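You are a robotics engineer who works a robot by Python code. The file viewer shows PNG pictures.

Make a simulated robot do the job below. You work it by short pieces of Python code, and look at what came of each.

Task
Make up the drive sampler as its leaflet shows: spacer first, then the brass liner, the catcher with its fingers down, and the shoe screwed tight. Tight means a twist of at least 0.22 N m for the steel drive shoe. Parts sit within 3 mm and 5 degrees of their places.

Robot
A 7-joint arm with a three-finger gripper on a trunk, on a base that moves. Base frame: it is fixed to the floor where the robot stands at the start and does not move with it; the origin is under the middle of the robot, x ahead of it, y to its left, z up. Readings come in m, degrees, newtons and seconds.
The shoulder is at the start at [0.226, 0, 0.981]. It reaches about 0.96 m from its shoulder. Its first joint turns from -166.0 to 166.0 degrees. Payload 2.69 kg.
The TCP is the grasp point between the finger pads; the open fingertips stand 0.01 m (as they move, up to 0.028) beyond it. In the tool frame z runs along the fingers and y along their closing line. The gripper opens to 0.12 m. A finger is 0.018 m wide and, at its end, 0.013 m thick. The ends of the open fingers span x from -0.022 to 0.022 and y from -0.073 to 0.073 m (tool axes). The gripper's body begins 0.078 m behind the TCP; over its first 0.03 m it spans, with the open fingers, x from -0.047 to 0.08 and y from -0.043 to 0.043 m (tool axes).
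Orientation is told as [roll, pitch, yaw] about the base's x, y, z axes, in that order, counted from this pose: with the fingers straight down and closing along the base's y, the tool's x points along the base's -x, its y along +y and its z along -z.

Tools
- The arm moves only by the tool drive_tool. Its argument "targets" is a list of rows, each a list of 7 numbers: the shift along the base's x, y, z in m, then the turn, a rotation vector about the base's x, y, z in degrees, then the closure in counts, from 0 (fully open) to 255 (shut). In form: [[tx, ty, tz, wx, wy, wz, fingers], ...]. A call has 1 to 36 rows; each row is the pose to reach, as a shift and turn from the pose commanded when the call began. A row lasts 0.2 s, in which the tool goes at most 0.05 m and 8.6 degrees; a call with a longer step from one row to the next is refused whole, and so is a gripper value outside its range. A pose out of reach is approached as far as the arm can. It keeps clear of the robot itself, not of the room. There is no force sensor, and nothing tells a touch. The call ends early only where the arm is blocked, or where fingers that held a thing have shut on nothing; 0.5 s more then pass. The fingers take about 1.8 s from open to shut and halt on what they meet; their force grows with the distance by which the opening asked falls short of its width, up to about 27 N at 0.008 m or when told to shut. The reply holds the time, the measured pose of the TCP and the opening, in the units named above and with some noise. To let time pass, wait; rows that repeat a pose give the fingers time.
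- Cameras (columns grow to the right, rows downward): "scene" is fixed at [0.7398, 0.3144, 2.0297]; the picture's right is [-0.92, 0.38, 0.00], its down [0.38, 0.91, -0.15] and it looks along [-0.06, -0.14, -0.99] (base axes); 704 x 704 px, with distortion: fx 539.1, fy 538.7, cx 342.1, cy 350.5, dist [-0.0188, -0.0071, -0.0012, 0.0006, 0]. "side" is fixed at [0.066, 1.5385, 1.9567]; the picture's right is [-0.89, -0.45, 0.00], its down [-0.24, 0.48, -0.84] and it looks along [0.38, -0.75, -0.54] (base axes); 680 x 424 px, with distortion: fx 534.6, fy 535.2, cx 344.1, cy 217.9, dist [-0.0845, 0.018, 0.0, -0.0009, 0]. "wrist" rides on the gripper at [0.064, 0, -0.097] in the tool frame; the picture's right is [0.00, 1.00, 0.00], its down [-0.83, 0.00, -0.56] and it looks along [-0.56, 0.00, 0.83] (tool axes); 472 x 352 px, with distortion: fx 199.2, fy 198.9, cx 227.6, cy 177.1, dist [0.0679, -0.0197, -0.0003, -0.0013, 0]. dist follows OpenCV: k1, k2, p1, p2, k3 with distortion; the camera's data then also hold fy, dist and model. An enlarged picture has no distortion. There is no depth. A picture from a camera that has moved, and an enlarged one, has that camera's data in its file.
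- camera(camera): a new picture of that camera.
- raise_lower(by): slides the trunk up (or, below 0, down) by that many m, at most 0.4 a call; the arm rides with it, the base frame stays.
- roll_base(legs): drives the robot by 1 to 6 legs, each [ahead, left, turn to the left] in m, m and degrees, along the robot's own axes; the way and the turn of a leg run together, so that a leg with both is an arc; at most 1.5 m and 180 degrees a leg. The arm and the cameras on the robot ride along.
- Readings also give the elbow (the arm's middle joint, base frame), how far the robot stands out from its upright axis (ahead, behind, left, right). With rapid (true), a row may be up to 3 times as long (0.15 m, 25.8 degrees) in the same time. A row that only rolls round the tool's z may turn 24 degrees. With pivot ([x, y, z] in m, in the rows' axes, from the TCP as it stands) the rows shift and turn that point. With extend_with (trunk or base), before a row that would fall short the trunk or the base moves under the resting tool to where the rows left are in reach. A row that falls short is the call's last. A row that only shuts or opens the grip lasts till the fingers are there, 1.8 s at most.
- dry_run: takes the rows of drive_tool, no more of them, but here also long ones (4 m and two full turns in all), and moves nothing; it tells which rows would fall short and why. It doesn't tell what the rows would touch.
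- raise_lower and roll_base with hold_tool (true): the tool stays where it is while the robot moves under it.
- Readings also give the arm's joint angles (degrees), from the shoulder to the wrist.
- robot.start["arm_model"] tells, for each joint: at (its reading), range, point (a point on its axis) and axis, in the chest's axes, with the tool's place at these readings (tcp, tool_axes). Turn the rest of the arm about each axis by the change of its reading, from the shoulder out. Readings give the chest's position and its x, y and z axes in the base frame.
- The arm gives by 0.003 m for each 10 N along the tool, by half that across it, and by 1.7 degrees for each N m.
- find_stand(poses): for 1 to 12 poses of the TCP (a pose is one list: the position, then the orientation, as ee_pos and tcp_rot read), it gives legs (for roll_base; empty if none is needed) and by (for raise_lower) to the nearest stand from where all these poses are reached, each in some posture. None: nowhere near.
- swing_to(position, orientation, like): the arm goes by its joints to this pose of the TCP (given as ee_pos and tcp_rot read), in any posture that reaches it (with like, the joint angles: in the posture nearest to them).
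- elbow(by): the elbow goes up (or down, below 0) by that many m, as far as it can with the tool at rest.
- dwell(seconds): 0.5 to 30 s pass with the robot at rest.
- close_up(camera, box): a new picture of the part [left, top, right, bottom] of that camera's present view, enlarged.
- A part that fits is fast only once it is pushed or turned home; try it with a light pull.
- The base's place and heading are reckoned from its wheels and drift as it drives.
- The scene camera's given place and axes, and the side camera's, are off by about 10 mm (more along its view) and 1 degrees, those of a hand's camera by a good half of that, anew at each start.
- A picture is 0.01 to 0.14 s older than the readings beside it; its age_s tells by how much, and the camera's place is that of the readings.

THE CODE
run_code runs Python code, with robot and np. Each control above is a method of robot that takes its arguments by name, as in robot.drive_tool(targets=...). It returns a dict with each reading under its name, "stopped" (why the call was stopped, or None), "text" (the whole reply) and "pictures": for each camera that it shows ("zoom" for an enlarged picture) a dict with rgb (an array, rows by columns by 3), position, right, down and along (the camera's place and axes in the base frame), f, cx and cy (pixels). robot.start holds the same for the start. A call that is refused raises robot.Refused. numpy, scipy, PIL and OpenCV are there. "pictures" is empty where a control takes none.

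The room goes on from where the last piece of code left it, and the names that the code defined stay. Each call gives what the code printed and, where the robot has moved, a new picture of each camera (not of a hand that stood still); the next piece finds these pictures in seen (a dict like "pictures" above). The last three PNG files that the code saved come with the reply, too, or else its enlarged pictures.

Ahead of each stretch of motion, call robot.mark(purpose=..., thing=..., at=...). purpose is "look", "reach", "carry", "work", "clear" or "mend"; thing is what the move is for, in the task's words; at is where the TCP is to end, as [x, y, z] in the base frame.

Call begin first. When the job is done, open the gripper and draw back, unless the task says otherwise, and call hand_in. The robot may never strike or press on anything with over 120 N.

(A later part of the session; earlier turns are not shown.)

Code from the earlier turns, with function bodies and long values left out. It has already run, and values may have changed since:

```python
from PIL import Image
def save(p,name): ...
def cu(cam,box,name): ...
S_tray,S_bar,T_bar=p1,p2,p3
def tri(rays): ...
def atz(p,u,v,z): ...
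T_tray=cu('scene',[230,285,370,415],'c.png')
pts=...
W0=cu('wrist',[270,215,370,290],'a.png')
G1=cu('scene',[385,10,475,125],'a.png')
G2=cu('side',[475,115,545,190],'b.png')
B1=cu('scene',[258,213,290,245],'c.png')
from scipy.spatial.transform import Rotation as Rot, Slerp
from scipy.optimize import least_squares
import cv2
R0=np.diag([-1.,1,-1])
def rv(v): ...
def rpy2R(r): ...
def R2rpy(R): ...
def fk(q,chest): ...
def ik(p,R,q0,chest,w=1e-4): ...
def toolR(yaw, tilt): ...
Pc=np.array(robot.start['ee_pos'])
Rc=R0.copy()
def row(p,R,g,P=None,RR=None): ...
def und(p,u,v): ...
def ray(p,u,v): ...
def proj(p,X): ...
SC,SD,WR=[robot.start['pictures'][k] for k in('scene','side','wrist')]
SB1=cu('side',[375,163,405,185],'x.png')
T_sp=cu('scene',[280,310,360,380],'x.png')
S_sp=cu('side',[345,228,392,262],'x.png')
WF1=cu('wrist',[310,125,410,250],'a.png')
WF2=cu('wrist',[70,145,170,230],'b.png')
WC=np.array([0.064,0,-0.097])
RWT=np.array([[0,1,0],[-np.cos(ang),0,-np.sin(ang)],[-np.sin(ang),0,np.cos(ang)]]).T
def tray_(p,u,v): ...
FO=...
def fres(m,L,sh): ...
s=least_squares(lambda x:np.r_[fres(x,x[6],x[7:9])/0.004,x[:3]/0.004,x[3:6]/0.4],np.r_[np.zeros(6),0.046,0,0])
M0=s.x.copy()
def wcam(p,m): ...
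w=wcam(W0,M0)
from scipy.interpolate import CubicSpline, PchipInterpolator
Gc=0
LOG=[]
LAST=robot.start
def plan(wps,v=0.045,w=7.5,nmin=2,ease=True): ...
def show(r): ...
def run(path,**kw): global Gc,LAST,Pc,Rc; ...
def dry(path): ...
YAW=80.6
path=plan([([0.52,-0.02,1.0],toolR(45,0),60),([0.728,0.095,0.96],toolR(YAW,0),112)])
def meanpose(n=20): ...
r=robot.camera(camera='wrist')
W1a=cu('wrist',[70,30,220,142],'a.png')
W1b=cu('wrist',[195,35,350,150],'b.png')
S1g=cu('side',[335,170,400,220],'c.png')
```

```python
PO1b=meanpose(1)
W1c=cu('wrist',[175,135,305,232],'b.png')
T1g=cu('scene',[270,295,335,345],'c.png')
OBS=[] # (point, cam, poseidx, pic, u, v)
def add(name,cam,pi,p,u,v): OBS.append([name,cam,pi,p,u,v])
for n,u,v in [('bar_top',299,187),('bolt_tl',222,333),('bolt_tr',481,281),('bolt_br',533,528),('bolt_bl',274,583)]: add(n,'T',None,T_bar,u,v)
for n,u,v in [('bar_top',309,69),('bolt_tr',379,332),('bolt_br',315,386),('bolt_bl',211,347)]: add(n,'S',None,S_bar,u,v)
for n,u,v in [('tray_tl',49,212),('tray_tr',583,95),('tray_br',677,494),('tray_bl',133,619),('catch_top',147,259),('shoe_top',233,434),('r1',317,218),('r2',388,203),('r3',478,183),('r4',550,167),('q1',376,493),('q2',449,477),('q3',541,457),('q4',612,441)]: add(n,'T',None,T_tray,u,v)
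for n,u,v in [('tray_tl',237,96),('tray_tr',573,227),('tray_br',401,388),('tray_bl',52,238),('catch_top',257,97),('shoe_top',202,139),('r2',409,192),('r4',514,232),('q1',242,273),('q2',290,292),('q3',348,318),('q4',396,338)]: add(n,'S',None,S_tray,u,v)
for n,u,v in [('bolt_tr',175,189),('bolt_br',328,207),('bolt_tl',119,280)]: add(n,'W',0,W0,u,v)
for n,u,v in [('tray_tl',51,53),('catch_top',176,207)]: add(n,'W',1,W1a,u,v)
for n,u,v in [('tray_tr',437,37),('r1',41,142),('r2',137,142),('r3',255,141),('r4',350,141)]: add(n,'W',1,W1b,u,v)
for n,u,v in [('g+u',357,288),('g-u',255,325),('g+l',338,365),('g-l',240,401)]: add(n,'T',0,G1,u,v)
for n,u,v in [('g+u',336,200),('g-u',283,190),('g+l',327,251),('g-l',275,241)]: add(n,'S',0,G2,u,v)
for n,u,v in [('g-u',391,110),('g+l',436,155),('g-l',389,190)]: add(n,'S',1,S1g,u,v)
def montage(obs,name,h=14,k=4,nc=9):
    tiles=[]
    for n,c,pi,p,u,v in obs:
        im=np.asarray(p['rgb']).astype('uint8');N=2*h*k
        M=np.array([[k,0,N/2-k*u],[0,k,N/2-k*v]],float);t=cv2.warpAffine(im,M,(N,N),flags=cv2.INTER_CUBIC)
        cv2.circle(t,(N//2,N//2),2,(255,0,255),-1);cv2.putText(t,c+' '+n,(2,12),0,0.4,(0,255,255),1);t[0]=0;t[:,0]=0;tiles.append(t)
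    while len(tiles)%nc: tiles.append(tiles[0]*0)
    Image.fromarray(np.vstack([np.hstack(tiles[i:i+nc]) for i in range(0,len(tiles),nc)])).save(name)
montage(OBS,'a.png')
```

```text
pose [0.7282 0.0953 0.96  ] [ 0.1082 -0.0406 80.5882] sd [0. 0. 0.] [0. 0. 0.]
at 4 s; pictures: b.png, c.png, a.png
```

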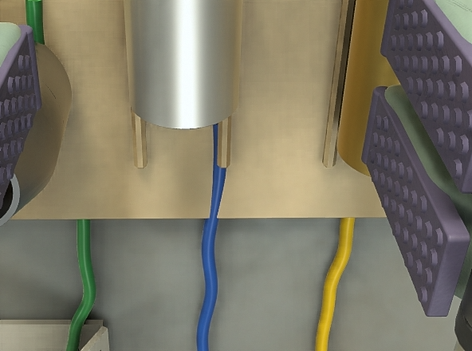

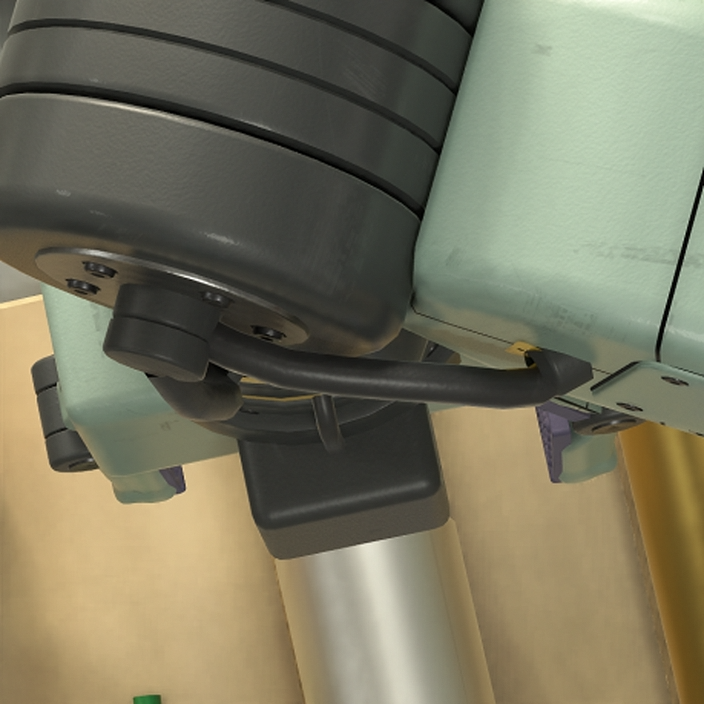

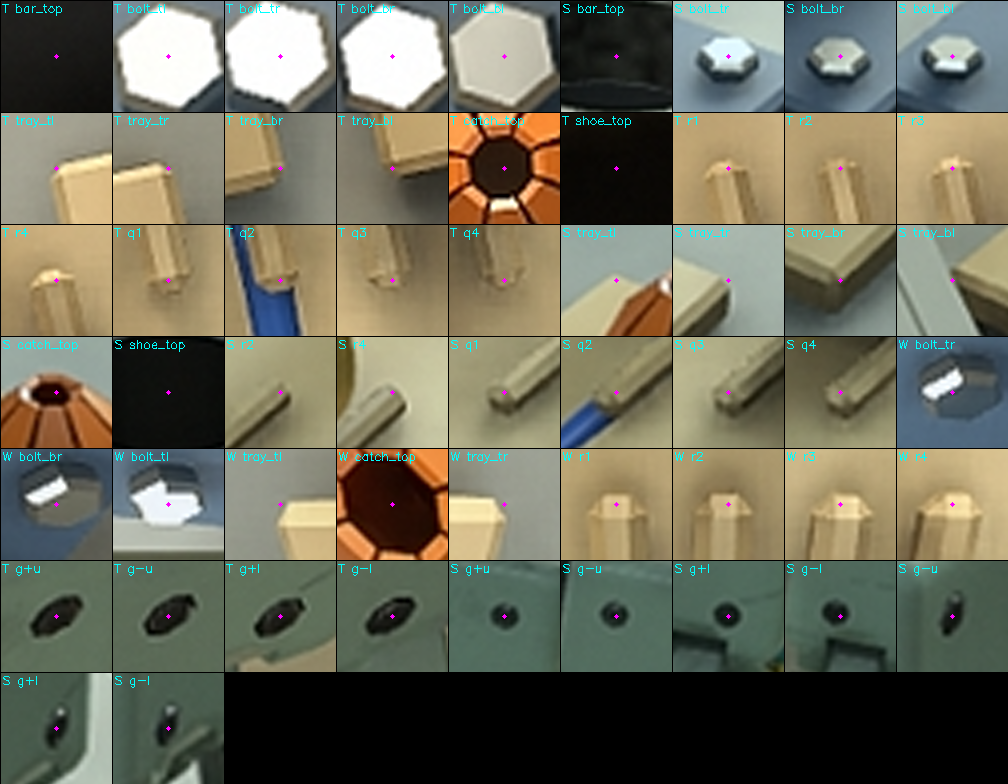

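```python
for o in OBS:
    if o[1]=='W' and o[2]==0: o[4],o[5]={'bolt_tr':(178,191),'bolt_br':(331,208),'bolt_tl':(120,282)}[o[0]]
    if o[1]=='W' and o[0] in('r1','r2','r3','r4'): o[5]+=2
for n,u,v in [('q1',141,166),('q2',225,166),('q3',331,165),('pB+',374,89),('pB-',362,160)]: add(n,'W',1,W1c,u,v)
add('pA+','W',1,W1b,275,271)
add('pT-','S',1,S1g,240,368);add('pT+','S',1,S1g,265,350);add('pT-','T',1,T1g,185,492);add('pB-','T',1,T1g,550,482)
POSES={0:(np.array([0.3414,-0.2932,1.0]),R0.copy(),0.12),1:(np.array([0.7281,0.0952,0.9597]),rpy2R([0.05,0,80.52]),0.0686)}
PADX={'A+':(.0217,1),'A-':(.0043,1),'B+':(-.0043,1),'B-':(-.0217,1),'T+':(.0087,-1),'T-':(-.0087,-1)}
CAM0={'T':(np.array(SC['position']),np.array([SC['right'],SC['down'],SC['along']]).T),'S':(np.array(SD['position']),np.array([SD['right'],SD['down'],SD['along']]).T)}
GROUPS=[['tray_tl','tray_tr','tray_br','tray_bl'],['r1','r2','r3','r4','q1','q2','q3','q4'],['bolt_tl','bolt_tr','bolt_br','bolt_bl']]
def BA(verbose=True):
    global XT,XS,XM,PT,PCOR,TIPZ
    names=sorted({o[0] for o in OBS if o[0][0] not in 'gp'}); pis=sorted(POSES)
    ix={n:25+7*len(pis)+3*i for i,n in enumerate(names)}; ip={k:25+7*i for i,k in enumerate(pis)}
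    x0=np.zeros(25+7*len(pis)+3*len(names)); x0[12:21]=M0; x0[21:25]=[.018,.043,-.13,-.09]
    for k in pis: x0[ip[k]+6]=0.022
    for n in names: x0[ix[n]:ix[n]+3]=[0.73,0.05,0.84]
    def pose(x,k): i=ip[k]; return POSES[k][0]+x[i:i+3],rv(x[i+3:i+6])@POSES[k][1]
    def f(x):
        out=[];ps={k:pose(x,k) for k in pis}
        cams={'T':(CAM0['T'][0]+x[:3],CAM0['T'][1]@rv(x[3:6])),'S':(CAM0['S'][0]+x[6:9],CAM0['S'][1]@rv(x[9:12]))};Rm=RWT@rv(x[15:18])
        for n,c,k,p,u,v in OBS:
            if n[0]=='g': X=ps[k][0]+ps[k][1]@[x[21]*(1 if n[1]=='+' else -1),x[22],x[23] if n[2]=='u' else x[24]]
            elif n[0]=='p': a,sg=PADX[n[1:]];X=ps[k][0]+ps[k][1]@[a,sg*POSES[k][2]/2,x[ip[k]+6]]
            else: X=x[ix[n]:ix[n]+3]
            o,R=cams[c] if c!='W' else (ps[k][0]+ps[k][1]@(WC+x[12:15]),ps[k][1]@Rm)
            d=R.T@(X-o);u,v=und(p,u,v);sg=np.hypot(1.0/p['f'],(0.0004 if n[0]!='p' else 0.0006)/0.2 if c=='W' else 0.0004/1.5)
            out+=[(d[0]/d[2]-(u-p['cx'])/p['f'])/sg,(d[1]/d[2]-(v-p['cy'])/p.get('fy',p['f']))/sg]
        out+=list(fres(x[12:18],x[18],x[19:21])/0.006)
        out+=list(x[:3]/0.01)+list(x[3:6]/0.7)+list(x[6:9]/0.01)+list(x[9:12]/0.7)+list(x[12:15]/0.005)+list(x[15:18]/0.45)
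        for k in pis: i=ip[k];out+=list(x[i:i+3]/0.0004)+list(x[i+3:i+6]/0.08)+[(x[i+6]-0.022)/0.02]
        for g in GROUPS:
            z=np.array([x[ix[n]+2] for n in g]);out+=list((z-z.mean())/0.0003)
        out+=list((np.mean([x[ix[n]:ix[n]+2] for n in GROUPS[2]],0)-x[ix['bar_top']:ix['bar_top']+2])/0.001)
        return np.array(out)
    s=least_squares(f,x0,x_scale='jac');x=s.x;sd=np.sqrt(np.diag(np.linalg.pinv(s.jac.T@s.jac)))
    XT,XS,XM=x[:6],x[6:12],x[12:18];PT={n:x[ix[n]:ix[n]+3] for n in names};PCOR={k:pose(x,k) for k in pis};TIPZ={k:x[ip[k]+6] for k in pis}
    print('T',XT,'\nS',XS,'\nW',XM,sd[12:18],'\n',x[18:25],'rms',np.sqrt(np.mean(s.fun**2)))
    for k in pis: print('pose',k,x[ip[k]:ip[k]+7])
    if verbose:
        for n in names: print(n,PT[n],sd[ix[n]:ix[n]+3])
    for i,o in enumerate(OBS):
        if np.abs(s.fun[2*i:2*i+2]).max()>2.2: print('big',o[:3],s.fun[2*i:2*i+2])
BA()
```

```text
T [-0.0045  0.007   0.0019 -0.3189  0.165  -0.6846] 
S [ 0.0106  0.0044 -0.006  -0.4435 -0.1503  0.1378] 
W [ 0.0028 -0.0042 -0.0066 -0.1358  0.4308 -0.1844] [0.0003 0.0004 0.0006 0.1319 0.1442 0.1055] 
 [ 0.047   0.0002  0.0007  0.0169  0.042  -0.1253 -0.0894] rms 0.4488061155452097
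pose 0 [ 0.0001  0.      0.      0.026  -0.0467 -0.0049  0.022 ]
pose 1 [-0.0001 -0.     -0.      0.0068  0.0145 -0.0157  0.026 ]
bar_top [ 0.7127 -0.0856  1.0263] [0.0005 0.0007 0.0013]
bolt_bl [ 0.758  -0.0538  0.83  ] [0.0007 0.0008 0.0012]
bolt_br [ 0.6812 -0.0412  0.83  ] [0.0006 0.0007 0.0011]
bolt_tl [ 0.7452 -0.131   0.83  ] [0.0008 0.0008 0.0012]
bolt_tr [ 0.6682 -0.1178  0.83  ] [0.0006 0.0008 0.0011]
catch_top [0.8212 0.0576 0.8599] [0.0007 0.0006 0.0012]
q1 [0.7658 0.1875 0.8296] [0.0007 0.0007 0.0009]
q2 [0.7328 0.1927 0.8296] [0.0006 0.0007 0.0009]
q3 [0.6917 0.1995 0.8296] [0.0006 0.0007 0.0009]
q4 [0.6596 0.2047 0.8297] [0.0007 0.0007 0.0009]
r1 [0.7459 0.0619 0.8296] [0.0006 0.0006 0.001 ]
r2 [0.7133 0.0673 0.8295] [0.0006 0.0006 0.0009]
r3 [0.6724 0.0736 0.8296] [0.0006 0.0006 0.001 ]
r4 [0.6396 0.0789 0.8296] [0.0006 0.0006 0.0009]
shoe_top [0.8119 0.1479 0.8861] [0.0007 0.0008 0.0014]
tray_bl [0.8865 0.1995 0.8241] [0.0008 0.0008 0.001 ]
tray_br [0.6412 0.2374 0.8242] [0.0007 0.0008 0.001 ]
tray_tl [0.8575 0.013  0.8242] [0.0008 0.0007 0.001 ]
tray_tr [0.6122 0.0519 0.8243] [0.0006 0.0006 0.001 ]
at 4 s; pictures: none, as the robot has not moved
```

```python
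def cc(p,c,pose=None):
    q=dict(p)
    if c=='W': o=pose[0]+pose[1]@(WC+XM[:3]);R=pose[1]@RWT@rv(XM[3:])
    else: X=XT if c=='T' else XS;o=CAM0[c][0]+X[:3];R=CAM0[c][1]@rv(X[3:])
    q['position']=o;q['right'],q['down'],q['along']=R.T;return q
def circ(c,n,r,t=None):
    n=np.array(n,float);n/=np.linalg.norm(n);e=np.array([1,0,0.]) if abs(n[0])<0.9 else np.array([0,1.,0]);e=e-n*(e@n);e/=np.linalg.norm(e);g=np.cross(n,e)
    t=np.linspace(0,2*np.pi,48,endpoint=False) if t is None else t
    return np.array(c)+r*(np.outer(np.cos(t),e)+np.outer(np.sin(t),g))
def overlay(p,sets,name,k=2):
    im=cv2.resize(np.asarray(p['rgb']).astype('uint8'),None,fx=k,fy=k,interpolation=cv2.INTER_CUBIC)
    for i,X in enumerate(sets):
        for u,v in (proj(p,X)+0.5)*k-0.5:
            if abs(u)<1e4 and abs(v)<1e4: cv2.circle(im,(int(round(u)),int(round(v))),1,[(255,0,255),(0,255,255),(255,0,0),(0,255,0)][i%4],-1)
    Image.fromarray(im).save(name)
Tt,St,w1b=cc(T_tray,'T'),cc(S_tray,'S'),cc(W1b,'W',PCOR[1])
e1=tri([ray(Tt,396,396),ray(St,305,231)]);e2=tri([ray(Tt,571,407),ray(St,390,294)]);print(e1,e2)
A=PT['q1']+PT['q2']+PT['q3']+PT['q4']-PT['r1']-PT['r2']-PT['r3']-PT['r4'];A[2]=0;A/=np.linalg.norm(A);print(A,np.degrees(np.arctan2(A[1],A[0])))
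zc=0.8445
s0=atz(w1b,93.5,269.5,zc);l0=atz(w1b,311,206,zc);s1=atz(Tt,396,396,zc);l1=atz(Tt,571,407,zc);print(s0,s1,np.linalg.norm(s1-s0),l0,l1,np.linalg.norm(l1-l0))
print('dia',np.linalg.norm(atz(w1b,41,270,zc)-atz(w1b,146,270,zc)),np.linalg.norm(atz(w1b,253,205,zc)-atz(w1b,369,208,zc)))
sets=[circ(c,A,0.019) for c in(s0,s1,l0,l1)]
overlay(w1b,sets,'a.png');overlay(cc(T_sp,'T'),sets,'b.png',1);overlay(cc(S_sp,'S'),sets,'c.png',1)
```

```text
(array([0.7418, 0.1525, 0.845 ]), [np.float64(4.6568308185592774e-05), np.float64(4.656830818550404e-05)]) (array([0.6719, 0.1857, 0.8446]), [np.float64(9.641053028363243e-05), np.float64(9.641053028368009e-05)])
[0.1545 0.988  0.    ] 81.11183623266982
[0.7347 0.104  0.8445] [0.7418 0.1524 0.8445] 0.04892230439438717 [0.6571 0.0939 0.8445] [0.6718 0.1856 0.8445] 0.09286010844476965
dia 0.038176032599610915 0.0401863995120525
at 4 s; pictures: a.png, b.png, c.png
```

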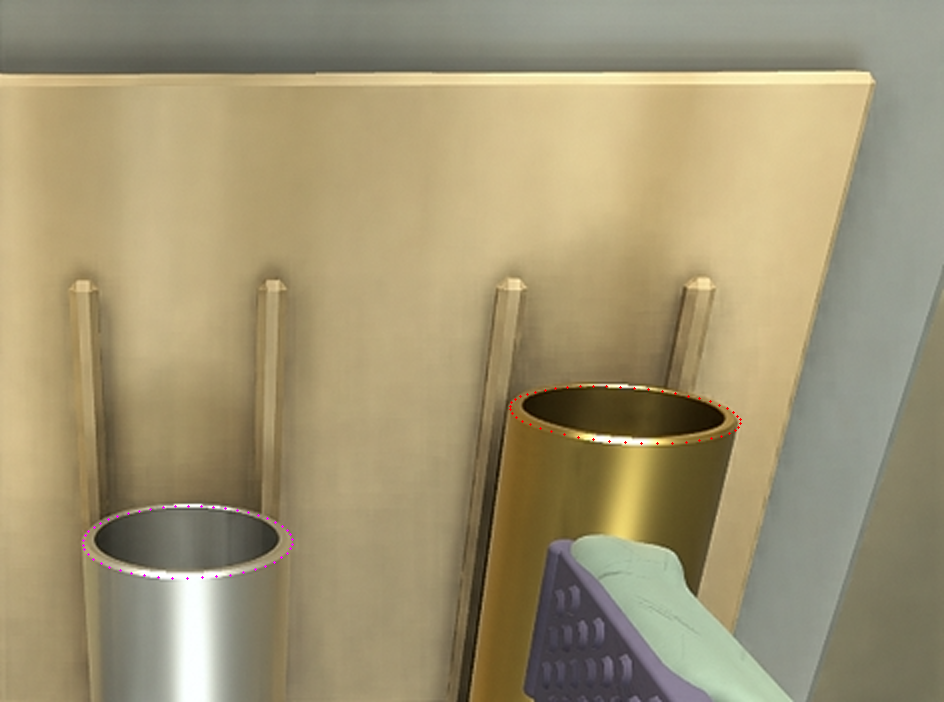

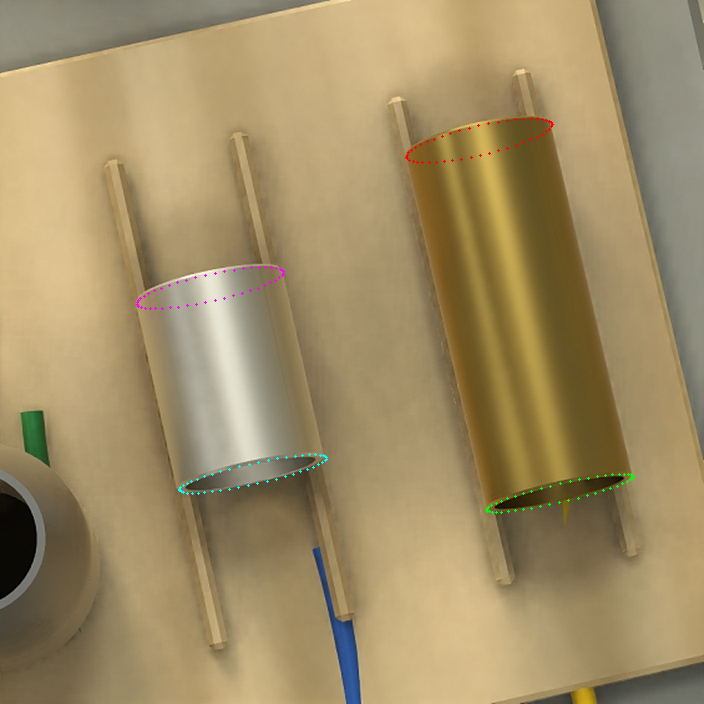

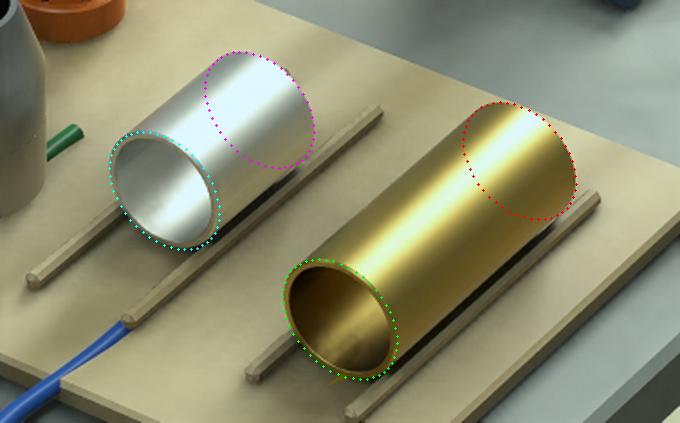

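```python
YAW=81.1; Z=np.array([0,0,1.])
g=s0+0.012*A; g[2]=0.8615
robot.mark(purpose='reach',thing='spacer',at=g.tolist())
path=plan([(g+[0,0,0.04],toolR(YAW,0),125),(g,toolR(YAW,0),135)],v=0.03)
path+=[(g,toolR(YAW,0),200)]
r=run(path)
```

```text
t 5.8 pos [0.737, 0.1157, 0.8612] rot [0.0, -0.1, 80.8] w 0.0371 stopped None
 q [-61.5, 100.2, 82.2, 95.6, 79.2, 96.7, 63.7] elbow [0.4256, 0.2938, 1.0491] chest [0.1255, 0.0003, 0.9801]
 err mm [ 0.4939 -0.1764 -0.3   ] deg [ 0.1  -0.02 -0.3 ]
at 6 s; pictures: scene, wrist, side
```

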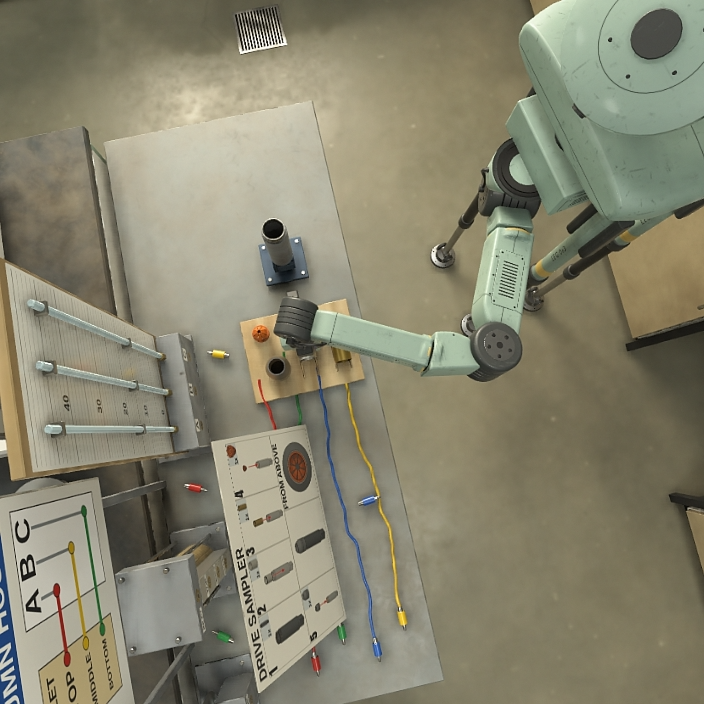

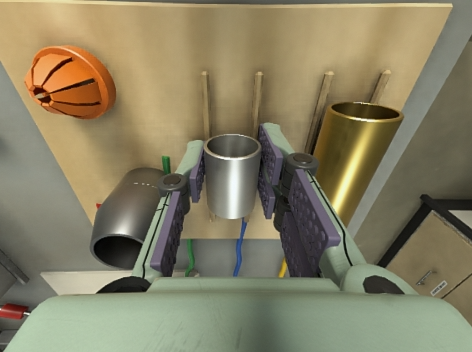

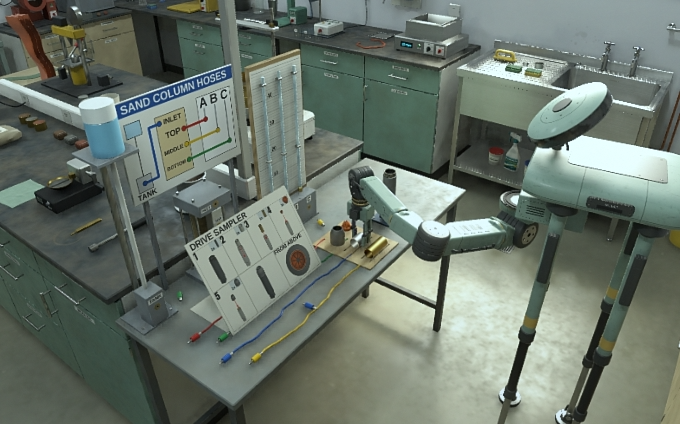

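```python
def curpose():
    a=meanpose(1); b=(np.array(LAST['ee_pos']),rpy2R(LAST['tcp_rot']))
    return (a[0]+b[0]+Pc)/3, Rot.from_matrix([a[1],b[1],Rc]).mean().as_matrix()
POSES[2]=(*curpose(),0.0371)
W2a=cu('wrist',[10,30,130,125],'a.png')
W2b=cu('wrist',[185,55,410,170],'b.png')
W2c=cu('wrist',[170,115,310,230],'c.png')
for p in (W2a,W2b,W2c):
    w=cc(p,'W',POSES[2]); print({n:proj(w,PT[n])[0].round(1) for n in ['catch_top','r1','r2','r3','r4','q1','q2']})
```

```text
pose [0.7367 0.1156 0.8621] [-0.0038 -0.0446 81.1575] sd [0. 0. 0.] [0. 0. 0.]
{'catch_top': array([127.2, 231.4]), 'r1': array([718.4, 141.9]), 'r2': array([925.9, 145.4]), 'r3': array([1184. ,  145.9]), 'r4': array([1390.2,  147.9]), 'q1': array([747.6, 706.1]), 'q2': array([879.4, 706.4])}
{'catch_top': array([-294.1,  136.9]), 'r1': array([41.7, 86.1]), 'r2': array([159.5,  88.1]), 'r3': array([306.1,  88.3]), 'r4': array([423.2,  89.5]), 'q1': array([ 58.3, 406.5]), 'q2': array([133.1, 406.7])}
{'catch_top': array([-347.9,  -58.4]), 'r1': array([ 127.7, -130.4]), 'r2': array([ 294.7, -127.6]), 'r3': array([ 502.3, -127.2]), 'r4': array([ 668.3, -125.6]), 'q1': array([151.2, 323.5]), 'q2': array([257.2, 323.8])}
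at 6 s; pictures: a.png, b.png, c.png
```

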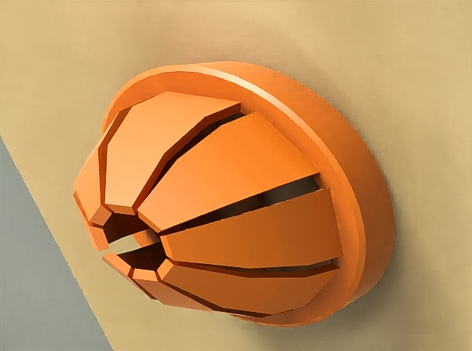

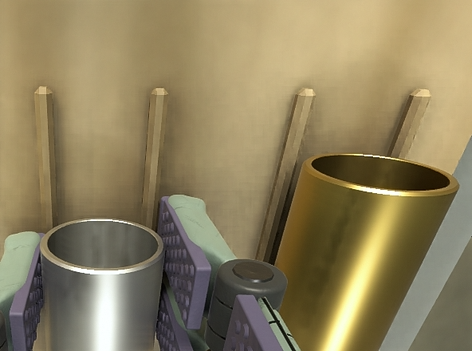

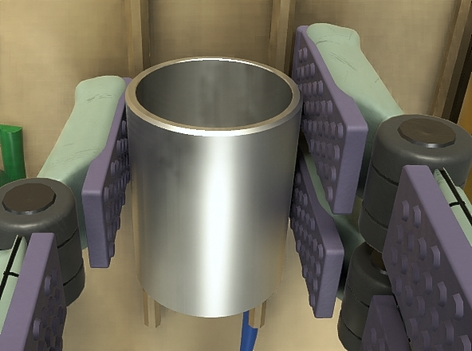

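```python
for n,u,v in [('r1',43,92),('r2',160,94),('r3',306,94),('r4',422,95)]: add(n,'W',2,W2b,u,v)
for n,u,v in [('q1',152,325),('q2',257,326),('pA+',297,28),('pT+',131,79)]: add(n,'W',2,W2c,u,v)
add('catch_top','W',2,W2a,130,238)
BA()
from scipy.ndimage import map_coordinates,gaussian_filter
def edges(p,X,X2,h=4,sig=0.8):
    im=gaussian_filter(np.asarray(p['rgb']).astype(float),(sig,sig,0))
    uv=proj(p,X);t=proj(p,X2)-uv;t/=np.linalg.norm(t,axis=1)[:,None];n=np.c_[-t[:,1],t[:,0]]
    s=np.arange(-h,h+.01,0.25);E=[];W=[]
    for a,b in zip(uv,n):
        q=a+np.outer(s,b);pr=np.array([map_coordinates(im[...,c],[q[:,1],q[:,0]],order=1,mode='nearest') for c in range(3)])
        gr=np.linalg.norm(np.gradient(gaussian_filter(pr,(0,2),mode='nearest'),axis=1),axis=0);i=gr.argmax();E.append(q[i]);W.append(min(1,gr[i]/3)*(0<i<len(s)-1))
    return np.array(E),n,np.array(W)
def efit(model,x0,prior,hs=(4,2.5,2),verbose=True):
    # model(x,dt) -> list of (pic, points); dt shifts points along their curve
    x=np.array(x0,float)
    for h in hs:
        D=[edges(p,X,X2,h) for (p,X),(_,X2) in zip(model(x,0),model(x,0.01))]
        def f(y): return np.r_[np.concatenate([((proj(p,X)-E)*n).sum(1)*W for (p,X),(E,n,W) in zip(model(y,0),D)])/0.5,(y-x0)/prior]
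        s=least_squares(f,x,loss='soft_l1',x_scale=np.array(prior));x=s.x
    if verbose: print('fit',x,'med px',np.median(np.abs(s.fun))*0.5)
    return x
def arc(c,n,r,dt=0,a0=0,a1=360,ref=None,N=40):
    n=np.array(n,float);n/=np.linalg.norm(n);e=np.array(ref if ref is not None else [1,0.1,0.1],float);e=e-n*(e@n);e/=np.linalg.norm(e);g=np.cross(n,e)
    t=np.radians(np.linspace(a0,a1,N))+dt
    return np.array(c)+r*(np.outer(np.cos(t),e)+np.outer(np.sin(t),g))
def sil(p,c0,c1,r,side,dt=0,N=15):
    n=(c1-c0)/np.linalg.norm(c1-c0);e=p['position']-c0;e=e-n*(e@n);d=np.linalg.norm(e);e/=d;g=np.cross(n,e);a=np.arccos(r/d)
    return c0+np.outer(np.linspace(0,1,N)+dt,c1-c0)+r*(np.cos(a)*e+side*np.sin(a)*g)
I0=(np.zeros(3),np.eye(3))
def tubemodel(w,L):
    def m(x,dt):
        c=x[:3];n=np.array([-1,x[3],x[4]]);n/=np.linalg.norm(n);r=x[5];ref=w['position']-c
        return [(w,arc(c+n*0.0003,n,r-0.0002,dt,100,260,ref)),(w,arc(c,n,x[6],dt,-80,80,ref)),(w,arc(c+n*(L-0.0005),n,r,dt,-70,70,ref)),(w,sil(w,c+n*0.004,c+n*(L-.002),r,1,dt)),(w,sil(w,c+n*0.004,c+n*(L-.002),r,-1,dt))]
    return m
w=cc(W2c,'W',I0);m=tubemodel(w,0.049)
xs=efit(m,[0.012,0,0.017,0,0,0.0188,0.0168],[.003,.003,.003,.02,.02,.0003,.001]);overlay(w,[X for _,X in m(xs,0)],'a.png')
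b1,sb=cc(B1,'T'),cc(SB1,'S')
def mb(x,dt): return [(b1,arc(x[:3],Z,x[3],dt)),(b1,arc(x[:3],Z,x[4],dt)),(sb,arc(x[:3],Z,x[3],dt)),(sb,arc(x[:3],Z,x[4],dt))]
xb=efit(mb,[*PT['bar_top'],0.0206,0.0224],[.003]*5);overlay(b1,[X for _,X in mb(xb,0)],'b.png',1);overlay(sb,[X for _,X in mb(xb,0)]+[circ(xb[:3]-[0,0,0.016],Z,0.0254)],'c.png',2)
```

```text
T [-0.004   0.0059  0.0026 -0.3862  0.2183 -0.6969] 
S [ 0.0096  0.0052 -0.0064 -0.4224 -0.1756  0.1426] 
W [ 0.003  -0.0043 -0.0065 -0.2111  0.4943 -0.2237] [0.0003 0.0004 0.0005 0.1187 0.1296 0.1008] 
 [ 0.0469  0.0002  0.0006  0.0169  0.0421 -0.1251 -0.0893] rms 0.4613191927385671
pose 0 [ 0.0001  0.     -0.      0.0221 -0.0319  0.0021  0.022 ]
pose 1 [-0.0001  0.0004  0.      0.0329  0.0139 -0.0367  0.0261]
pose 2 [-0.     -0.0005 -0.     -0.0031 -0.0018  0.0263  0.0278]
bar_top [ 0.7127 -0.0851  1.0264] [0.0005 0.0007 0.0013]
bolt_bl [ 0.758  -0.053   0.8302] [0.0006 0.0007 0.0011]
bolt_br [ 0.6812 -0.0405  0.8302] [0.0005 0.0006 0.0011]
bolt_tl [ 0.7452 -0.1303  0.8302] [0.0007 0.0007 0.0011]
bolt_tr [ 0.6682 -0.117   0.8302] [0.0006 0.0007 0.0011]
catch_top [0.8212 0.0581 0.86  ] [0.0006 0.0004 0.0009]
q1 [0.7657 0.1881 0.8296] [0.0005 0.0006 0.0008]
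q2 [0.7328 0.1933 0.8297] [0.0005 0.0006 0.0008]
q3 [0.6916 0.2002 0.8297] [0.0005 0.0006 0.0008]
q4 [0.6595 0.2054 0.8298] [0.0006 0.0007 0.0008]
r1 [0.7459 0.0628 0.8298] [0.0004 0.0004 0.0008]
r2 [0.7133 0.0682 0.8297] [0.0004 0.0004 0.0008]
r3 [0.6724 0.0743 0.8297] [0.0004 0.0004 0.0008]
r4 [0.6396 0.0796 0.8297] [0.0005 0.0004 0.0008]
shoe_top [0.8119 0.1485 0.8861] [0.0006 0.0007 0.0014]
tray_bl [0.8865 0.2002 0.8242] [0.0007 0.0007 0.0009]
tray_br [0.6411 0.238  0.8242] [0.0006 0.0007 0.0009]
tray_tl [0.8575 0.0138 0.8242] [0.0007 0.0006 0.0009]
tray_tr [0.6122 0.0525 0.8243] [0.0005 0.0005 0.0009]
fit [ 0.0123 -0.0001  0.0153 -0.0036  0.0083  0.0187  0.0166] med px 0.13710426476500492
fit [ 0.7128 -0.0846  1.0276  0.0207  0.0224] med px 0.25681801527359205
at 6 s; pictures: a.png, b.png, c.png
```

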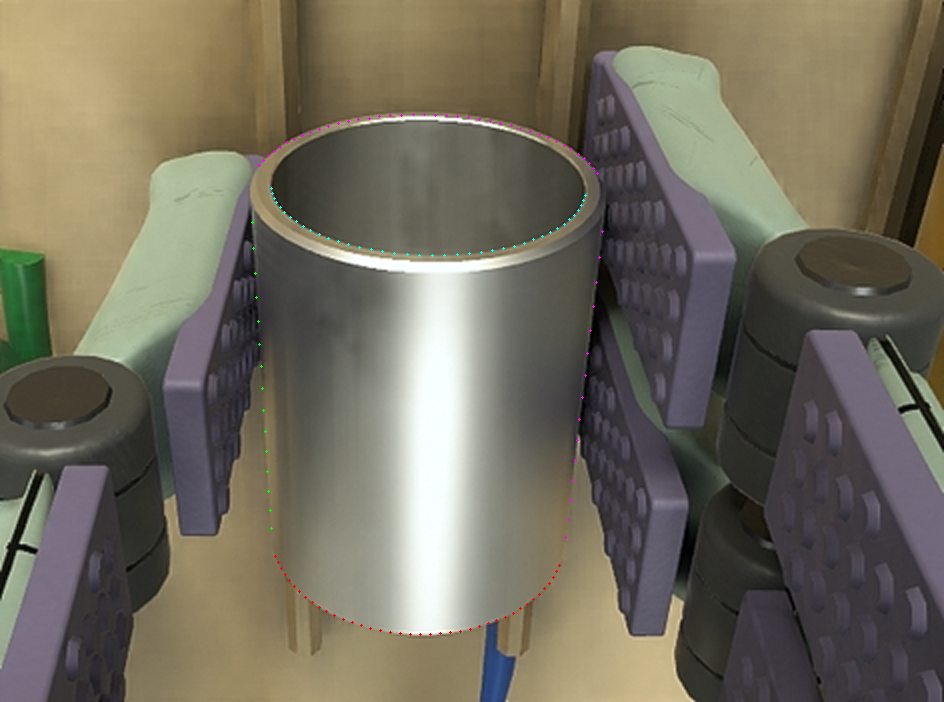

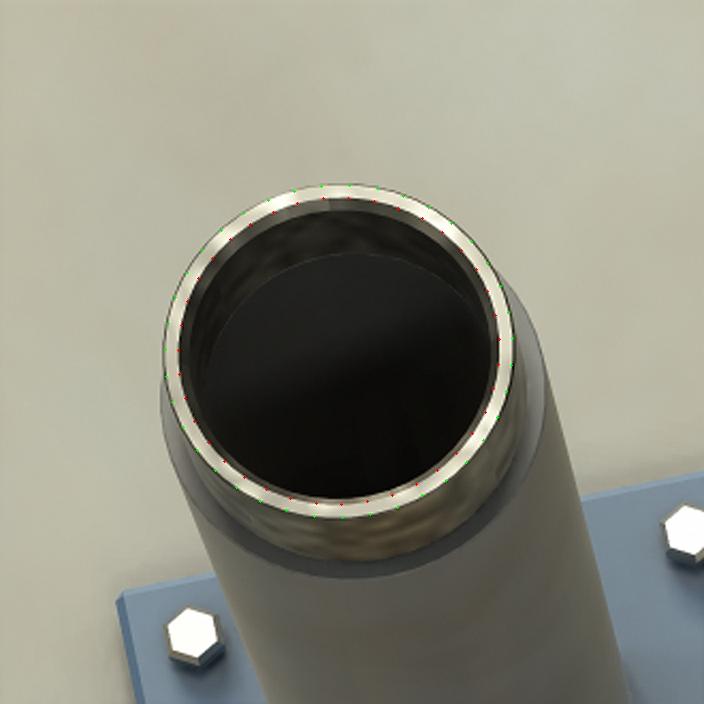

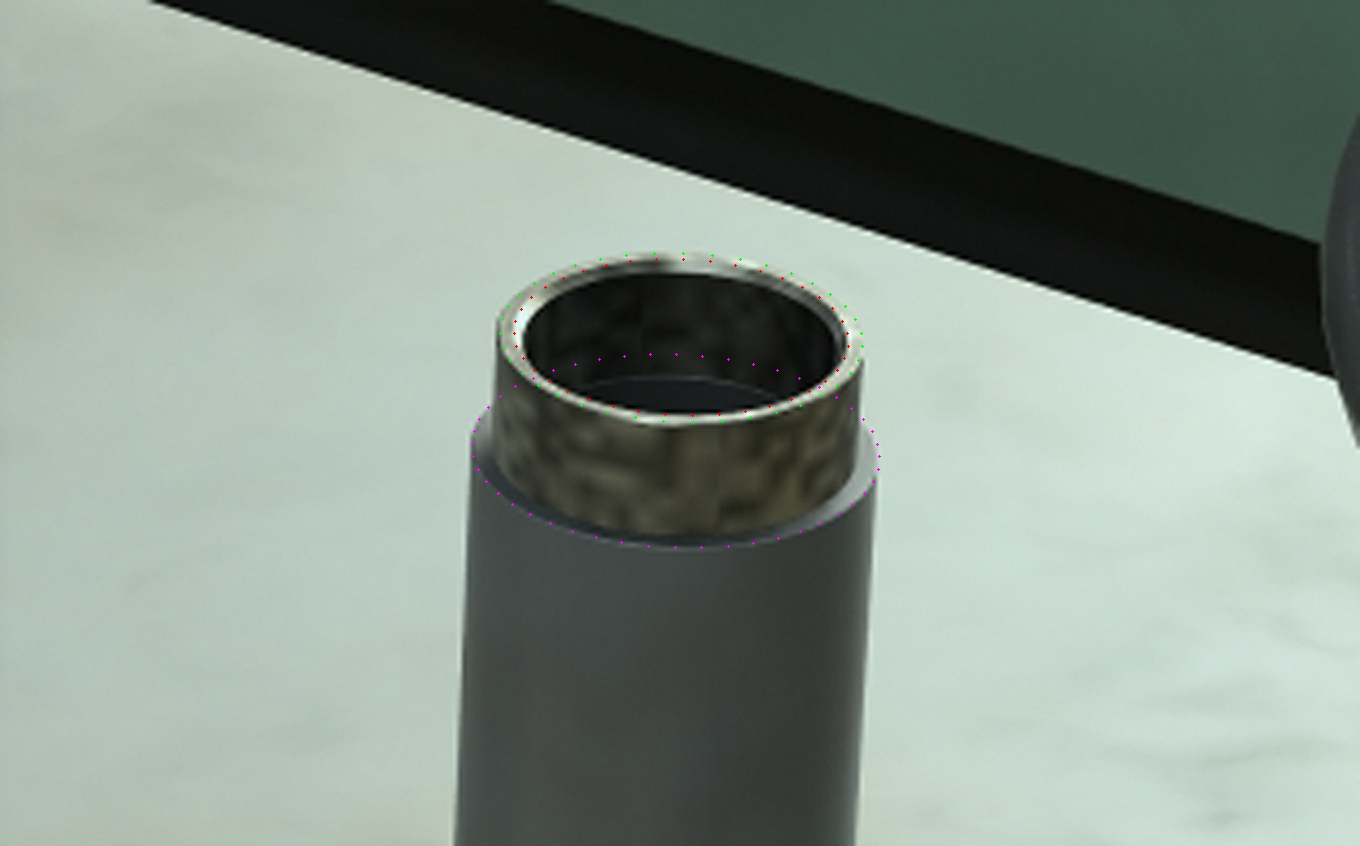

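```python
BAR=xb[:3].copy(); TRAYZ=0.8258; TABZ=0.820
def boxpts(lo,hi,st=0.005):
    g=np.array(np.meshgrid(*[np.linspace(a,b,max(2,int((b-a)/st)+1)) for a,b in zip(lo,hi)])).reshape(3,-1).T
    return g[((np.abs(g-lo)<1e-9)|(np.abs(g-hi)<1e-9)).any(1)]
def hand(wd):
    h=wd/2;tip=np.interp(wd,[0,0.038,0.069,0.09,0.12],[0.027,0.028,0.026,0.021,0.01])
    d={'fing':np.vstack([boxpts([-.022,h,tip-.047],[.022,h+.013,tip],.003),boxpts([-.009,-h-.013,tip-.047],[.009,-h,tip],.003)]),
       'knuck':np.vstack([boxpts([-.024,h,-.08],[.024,h+.018,tip-.04]),boxpts([-.011,-h-.018,-.08],[.011,-h,tip-.04])]),
       'body':np.vstack([boxpts([-.03,-.043,-.135],[.03,.043,-.078],.008),boxpts([-.047,-.02,-.135],[-.03,.02,-.085],.008),boxpts([.05,-.02,-.135],[.095,.02,-.085],.008),boxpts([-.047,-.047,-.28],[.047,.047,-.135],.01)])}
    return d
def dcyl(X,c,r,top):
    a=np.linalg.norm(X[:,:2]-c[:2],axis=1)-r;b=X[:,2]-top
    return np.where((a>0)&(b>0),np.hypot(a,b),np.maximum(a,b)).min()
SHOE=PT['shoe_top'].copy()
LEAF=np.array([np.array([0.803,0.28,0.822])+a*np.array([0.146,-0.025,0.26])+b*np.array([0.07,0.41,0]) for a in np.linspace(0,1,25) for b in np.linspace(0,1,35)])
from scipy.spatial import cKDTree
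LT=cKDTree(LEAF)
def clear(path,wd,held=None,shoe=True):
    H=hand(wd)
    if held is not None: H['held']=held
    out={}
    for k,Xs in H.items():
        v=[]
        for p,R,g in path:
            X=p+Xs@R.T
            v.append([min(dcyl(X,BAR,.0227,BAR[2]),dcyl(X,BAR,.0254,BAR[2]-.016)),min(dcyl(X,SHOE,.029,SHOE[2]-.02),dcyl(X,SHOE,.023,SHOE[2])) if shoe else 1,X[:,2].min()-TRAYZ,LT.query(X)[0].min()])
        print(k,'barrel/shoe/tray/leaflet mm',(np.min(v,0)*1000).round(1),'at',np.argmin(v,0),'of',len(path))
def align(R,n_tool,target):
    a=R@n_tool;a/=np.linalg.norm(a);c=np.cross(a,target);s=np.linalg.norm(c)
    return R if s<1e-9 else Rot.from_rotvec(c/s*np.arctan2(s,a@target)).as_matrix()@R
nb=np.array([-1,xs[3]*.5,xs[4]*.5]);bot=xs[:3]+0.049*np.array([-1,xs[3],xs[4]])
Rf=align(toolR(YAW,90),nb,-Z);pf=BAR+0.012*Z-Rf@bot
path=plan([(g+[0,0,0.04],toolR(YAW,3),200),([0.728,0.055,1.02],toolR(YAW,45),200),([0.720,-0.03,1.088],toolR(YAW,80),200),(pf,Rf,200)])
clear(path,0.037,np.vstack([circ(bot,nb,.019),circ(xs[:3],nb,.019)]))
if dry(path):
    robot.mark(purpose='carry',thing='spacer',at=(pf-0.023*Z).tolist())
    r=run(path)
```

```text
fing barrel/shoe/tray/leaflet mm [ 26.7  22.7  20.2 163.7] at [13  0  0  0] of 14
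knuck barrel/shoe/tray/leaflet mm [ 27.1  23.4  60.2 164.7] at [13  0  0  0] of 14
body barrel/shoe/tray/leaflet mm [ 73.5  66.  126.1 118.5] at [13  0  0 12] of 14
held barrel/shoe/tray/leaflet mm [ 12.   21.7  13.3 140.2] at [13  0  0  0] of 14
14 every row is in reach
t 7.6 pos [0.7288, 0.0535, 1.0194] rot [-0.3, 45.2, 80.9] w 0.0262 stopped stopped in row 8: the held thing left the tool; the commanded pose is now the measured one
 q [-59.8, 96.5, 66.2, 77.0, 43.4, 100.3, 65.8] elbow [0.4287, 0.2925, 1.0361] chest [0.1255, 0.0002, 0.9806]
 err mm [ 13.8681 122.7155 -56.9574] deg [43.98 -7.18  0.05]
time_s: 7.6
ee_pos: [0.7288, 0.0535, 1.0194]
tcp_rot: [-0.3, 45.2, 80.9]
grip_width: 0.0262
joint angles: [-59.8, 96.5, 66.2, 77.0, 43.4, 100.3, 65.8]
elbow: [0.4287, 0.2925, 1.0361]
joints allow a turn about the tool's z of: [110.0, -260.0]
trunk travel left (down, up): [-0.557, 0.056]
robot x, y, heading: [-0.0001, 0.0024, -0.1]
stands out: [0.807, 0.306, 0.358, 0.306]
chest position: [0.1255, 0.0002, 0.9806]
chest axes: [[1.0, 0.0, 0.0], [0.0, 1.0, 0.0002], [0.0, -0.0002, 1.0]]
stopped in row 8: the held thing left the tool; the commanded pose is now the measured one
at 8 s; pictures: scene, wrist, side
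```

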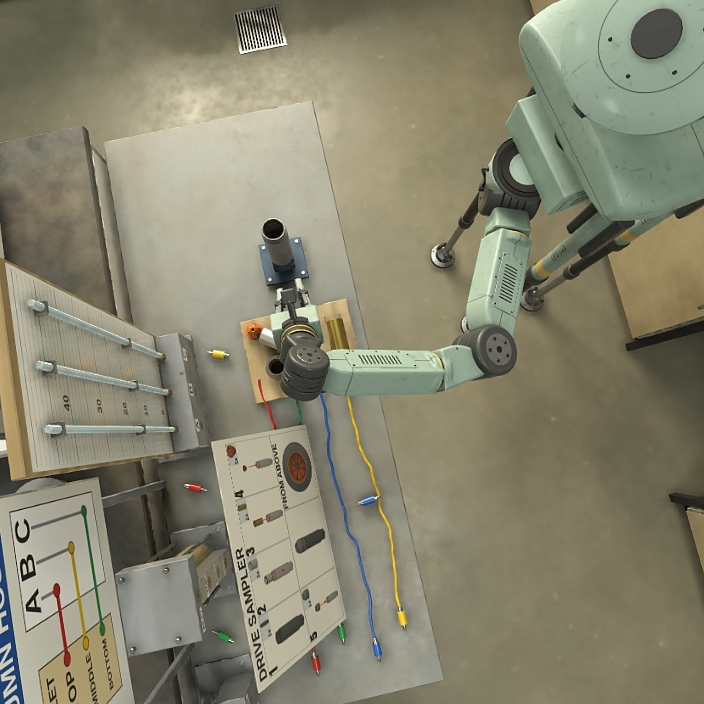

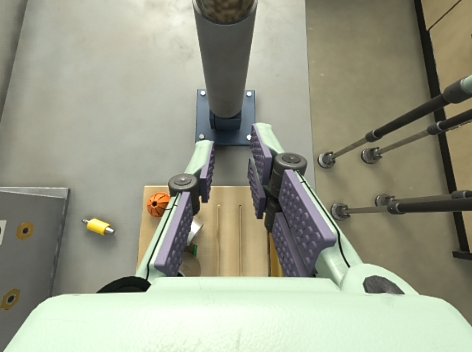

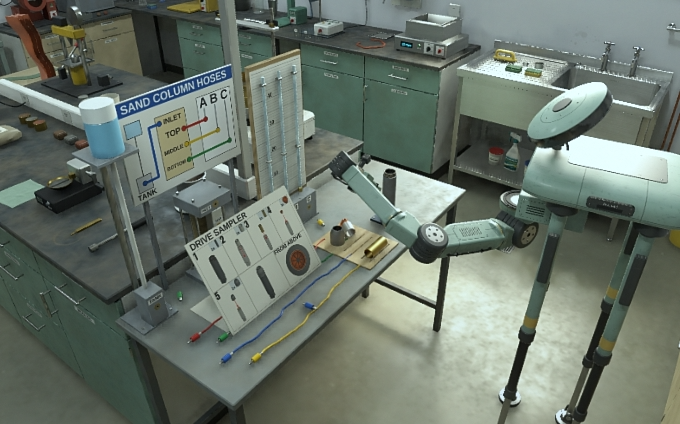

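```python
Pc=np.array(LAST['ee_pos']);Rc=rpy2R(LAST['tcp_rot'])
POSES[3]=(*curpose(),0.0262)
T3=cu('scene',[230,305,320,395],'a.png')
S3=cu('side',[315,208,385,258],'b.png')
W3a=cu('wrist',[130,175,270,280],'c.png')
```

```text
pose [0.7285 0.0524 1.0193] [ 0.0257 45.5086 81.3127] sd [0. 0. 0.] [0. 0. 0.]
at 8 s; pictures: a.png, b.png, c.png
```

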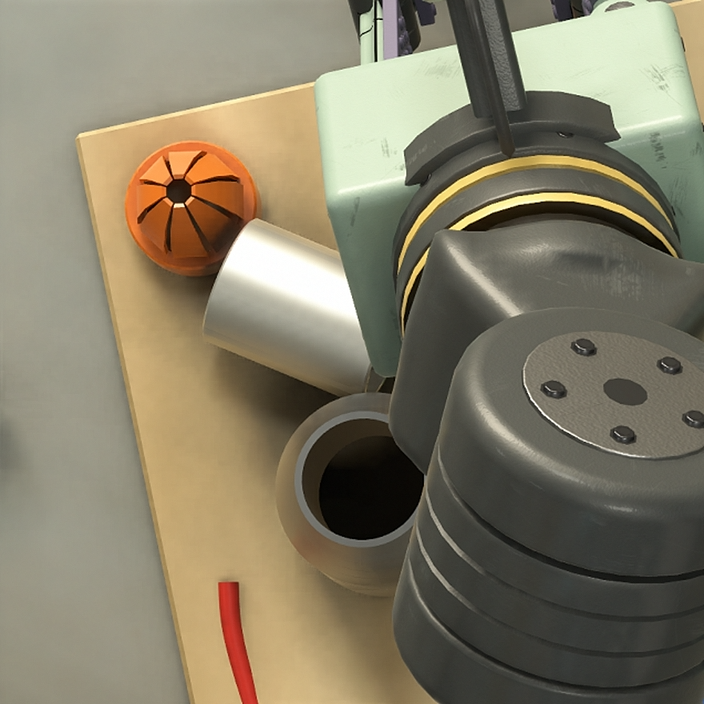

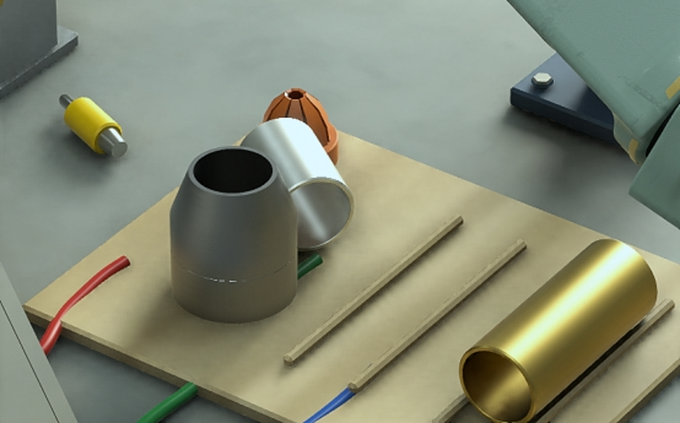

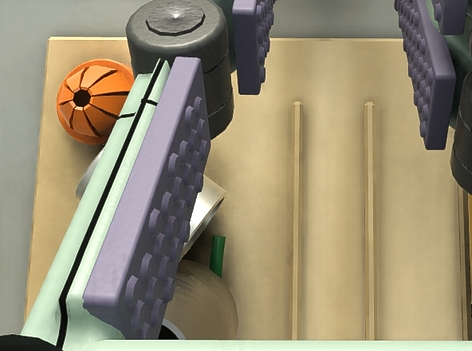

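```python
w=cc(W2c,'W',I0)
for n,u,v,x in [('T tip+',131,79,.0087),('T base+',103,192,.0084),('T base-',108,267,-.0084),('A tip+',297,28,.0217),('A base+',346,128,.0214),('A base-',335,212,.0046),('B base+',322,246,-.0046),('B base-',315,317,-.0214)]:
    o,d=ray(w,u,v);print(n,o+d*(x-o[0])/d[0])
for p,R,gg in path[:9]: print(p,R2rpy(R))
W3b=cu('wrist',[170,80,290,170],'a.png')
W3c=cu('wrist',[150,110,330,245],'b.png')
S3g=cu('side',[325,140,415,225],'c.png')
w=cc(W3b,'W',POSES[3]); print({n:proj(w,PT[n])[0].round(1) for n in GROUPS[2]})
w=cc(W3a,'W',POSES[3]); print({n:proj(w,PT[n])[0].round(1) for n in ['tray_tl','r1','r2']})
t3,s3=cc(T3,'T'),cc(S3,'S')
print('catch',tri([ray(t3,179,191),ray(s3,295,94)]),'shoe',tri([ray(t3,364,479),ray(s3,233,171)]))
```

```text
T tip+ [ 0.0087 -0.0189  0.0286]
T base+ [ 0.0084 -0.0197 -0.0177]
T base- [-0.0084 -0.0201 -0.0177]
A tip+ [0.0217 0.0182 0.0268]
A base+ [ 0.0214  0.0197 -0.0186]
A base- [ 0.0046  0.0203 -0.018 ]
B base+ [-0.0046  0.0195 -0.016 ]
B base- [-0.0214  0.0199 -0.0176]
[0.7365 0.1159 0.8743] [ 0.      0.8759 81.1   ]
[0.7365 0.1158 0.9061] [ 0.      4.1191 81.1   ]
[0.7358 0.1115 0.9351] [ 0.     11.9049 81.1   ]
[0.7344 0.102  0.9591] [ 0.     19.6907 81.1   ]
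[0.7325 0.0888 0.9796] [ 0.     27.4765 81.1   ]
[0.7304 0.0738 0.998 ] [-0.     35.2623 81.1   ]
[0.7284 0.0586 1.0156] [ 0.     43.0481 81.1   ]
[0.7268 0.0439 1.0343] [ 0.     50.8338 81.1   ]
[0.7253 0.0274 1.0545] [ 0.     58.6196 81.1   ]
{'bolt_tl': array([129.6,  56.1]), 'bolt_tr': array([308.8,  59.8]), 'bolt_br': array([309.7, 227.4]), 'bolt_bl': array([122.9, 225.2])}
{'tray_tl': array([47.3, 42.7]), 'r1': array([296.9, 110.1]), 'r2': array([369.8, 111. ])}
catch (array([0.8327, 0.0486, 0.8599]), [np.float64(3.86496073102647e-05), np.float64(3.864960731039813e-05)]) shoe (array([0.8115, 0.1484, 0.8856]), [np.float64(3.661553559997636e-05), np.float64(3.661553560000747e-05)])
at 8 s; pictures: a.png, b.png, c.png
```

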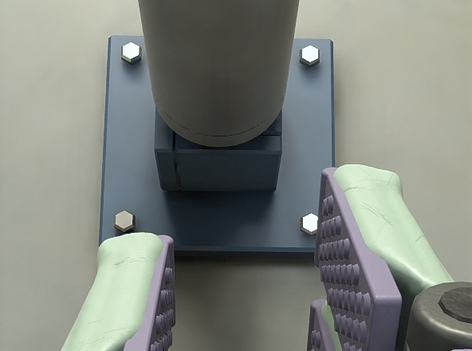

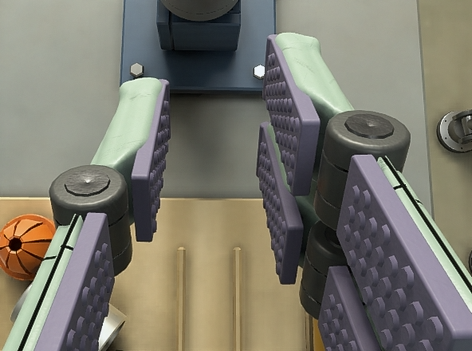

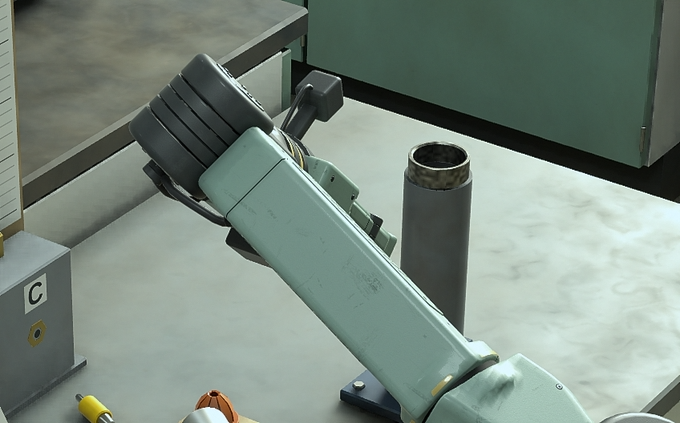

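```python
for n,u,v in [('bolt_tl',131,52),('bolt_tr',310,55),('bolt_br',310,223),('bolt_bl',124,220)]: add(n,'W',3,W3b,u,v)
for n,u,v in [('tray_tl',48,38),('r1',297,104),('r2',369,104)]: add(n,'W',3,W3a,u,v)
BA(False)
T3=cu('scene',[240,315,300,385],'x.png');S3=cu('side',[325,212,365,250],'x.png')
t3,s3,w3=cc(T3,'T'),cc(S3,'S'),cc(W3a,'W',PCOR[3])
def ms(x,dt):
    n=np.array([np.cos(x[3]),np.sin(x[3]),x[4]]);c0=x[:3]-0.0245*n;c1=x[:3]+0.0245*n;r=0.01875
    return [(t3,arc(c0,n,r,dt,-80,80,t3['position']-c0)),(t3,sil(t3,c0,c1,r,-1,dt)),(t3,sil(t3,c0,c0+0.02*n,r,1,dt)),(s3,arc(c1,n,r,dt,-120,0,Z)),(s3,sil(s3,c0,c1,r,-1,dt)),(s3,arc(c0,n,r,dt,-50,50,Z))]
for a0 in [0]:
    x0=np.array([0.8075,0.0935,0.8447,np.radians(135),0])
overlay(t3,[X for p,X in ms(x0,0) if p is t3],'a.png',1);overlay(s3,[X for p,X in ms(x0,0) if p is s3],'b.png',1)
```

```text
T [-0.0043  0.0056  0.0025 -0.385   0.2021 -0.6694] 
S [ 0.0101  0.0045 -0.0075 -0.3827 -0.1622  0.1681] 
W [ 0.0033 -0.0043 -0.0071 -0.3254  0.4607 -0.2469] [0.0003 0.0004 0.0005 0.1024 0.1184 0.0943] 
 [ 0.0476  0.0002  0.0006  0.0169  0.0421 -0.1258 -0.0899] rms 0.48811686243547486
pose 0 [ 0.0001  0.0001 -0.0001  0.0156 -0.013   0.0088  0.022 ]
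pose 1 [-0.0001  0.0001  0.      0.0062  0.0283 -0.0459  0.0254]
pose 2 [-0.0001 -0.0007  0.     -0.0109  0.0012  0.0236  0.0273]
pose 3 [ 0.0001  0.0005  0.      0.065  -0.0123  0.0162  0.022 ]
at 8 s; pictures: x.png, a.png, b.png
```

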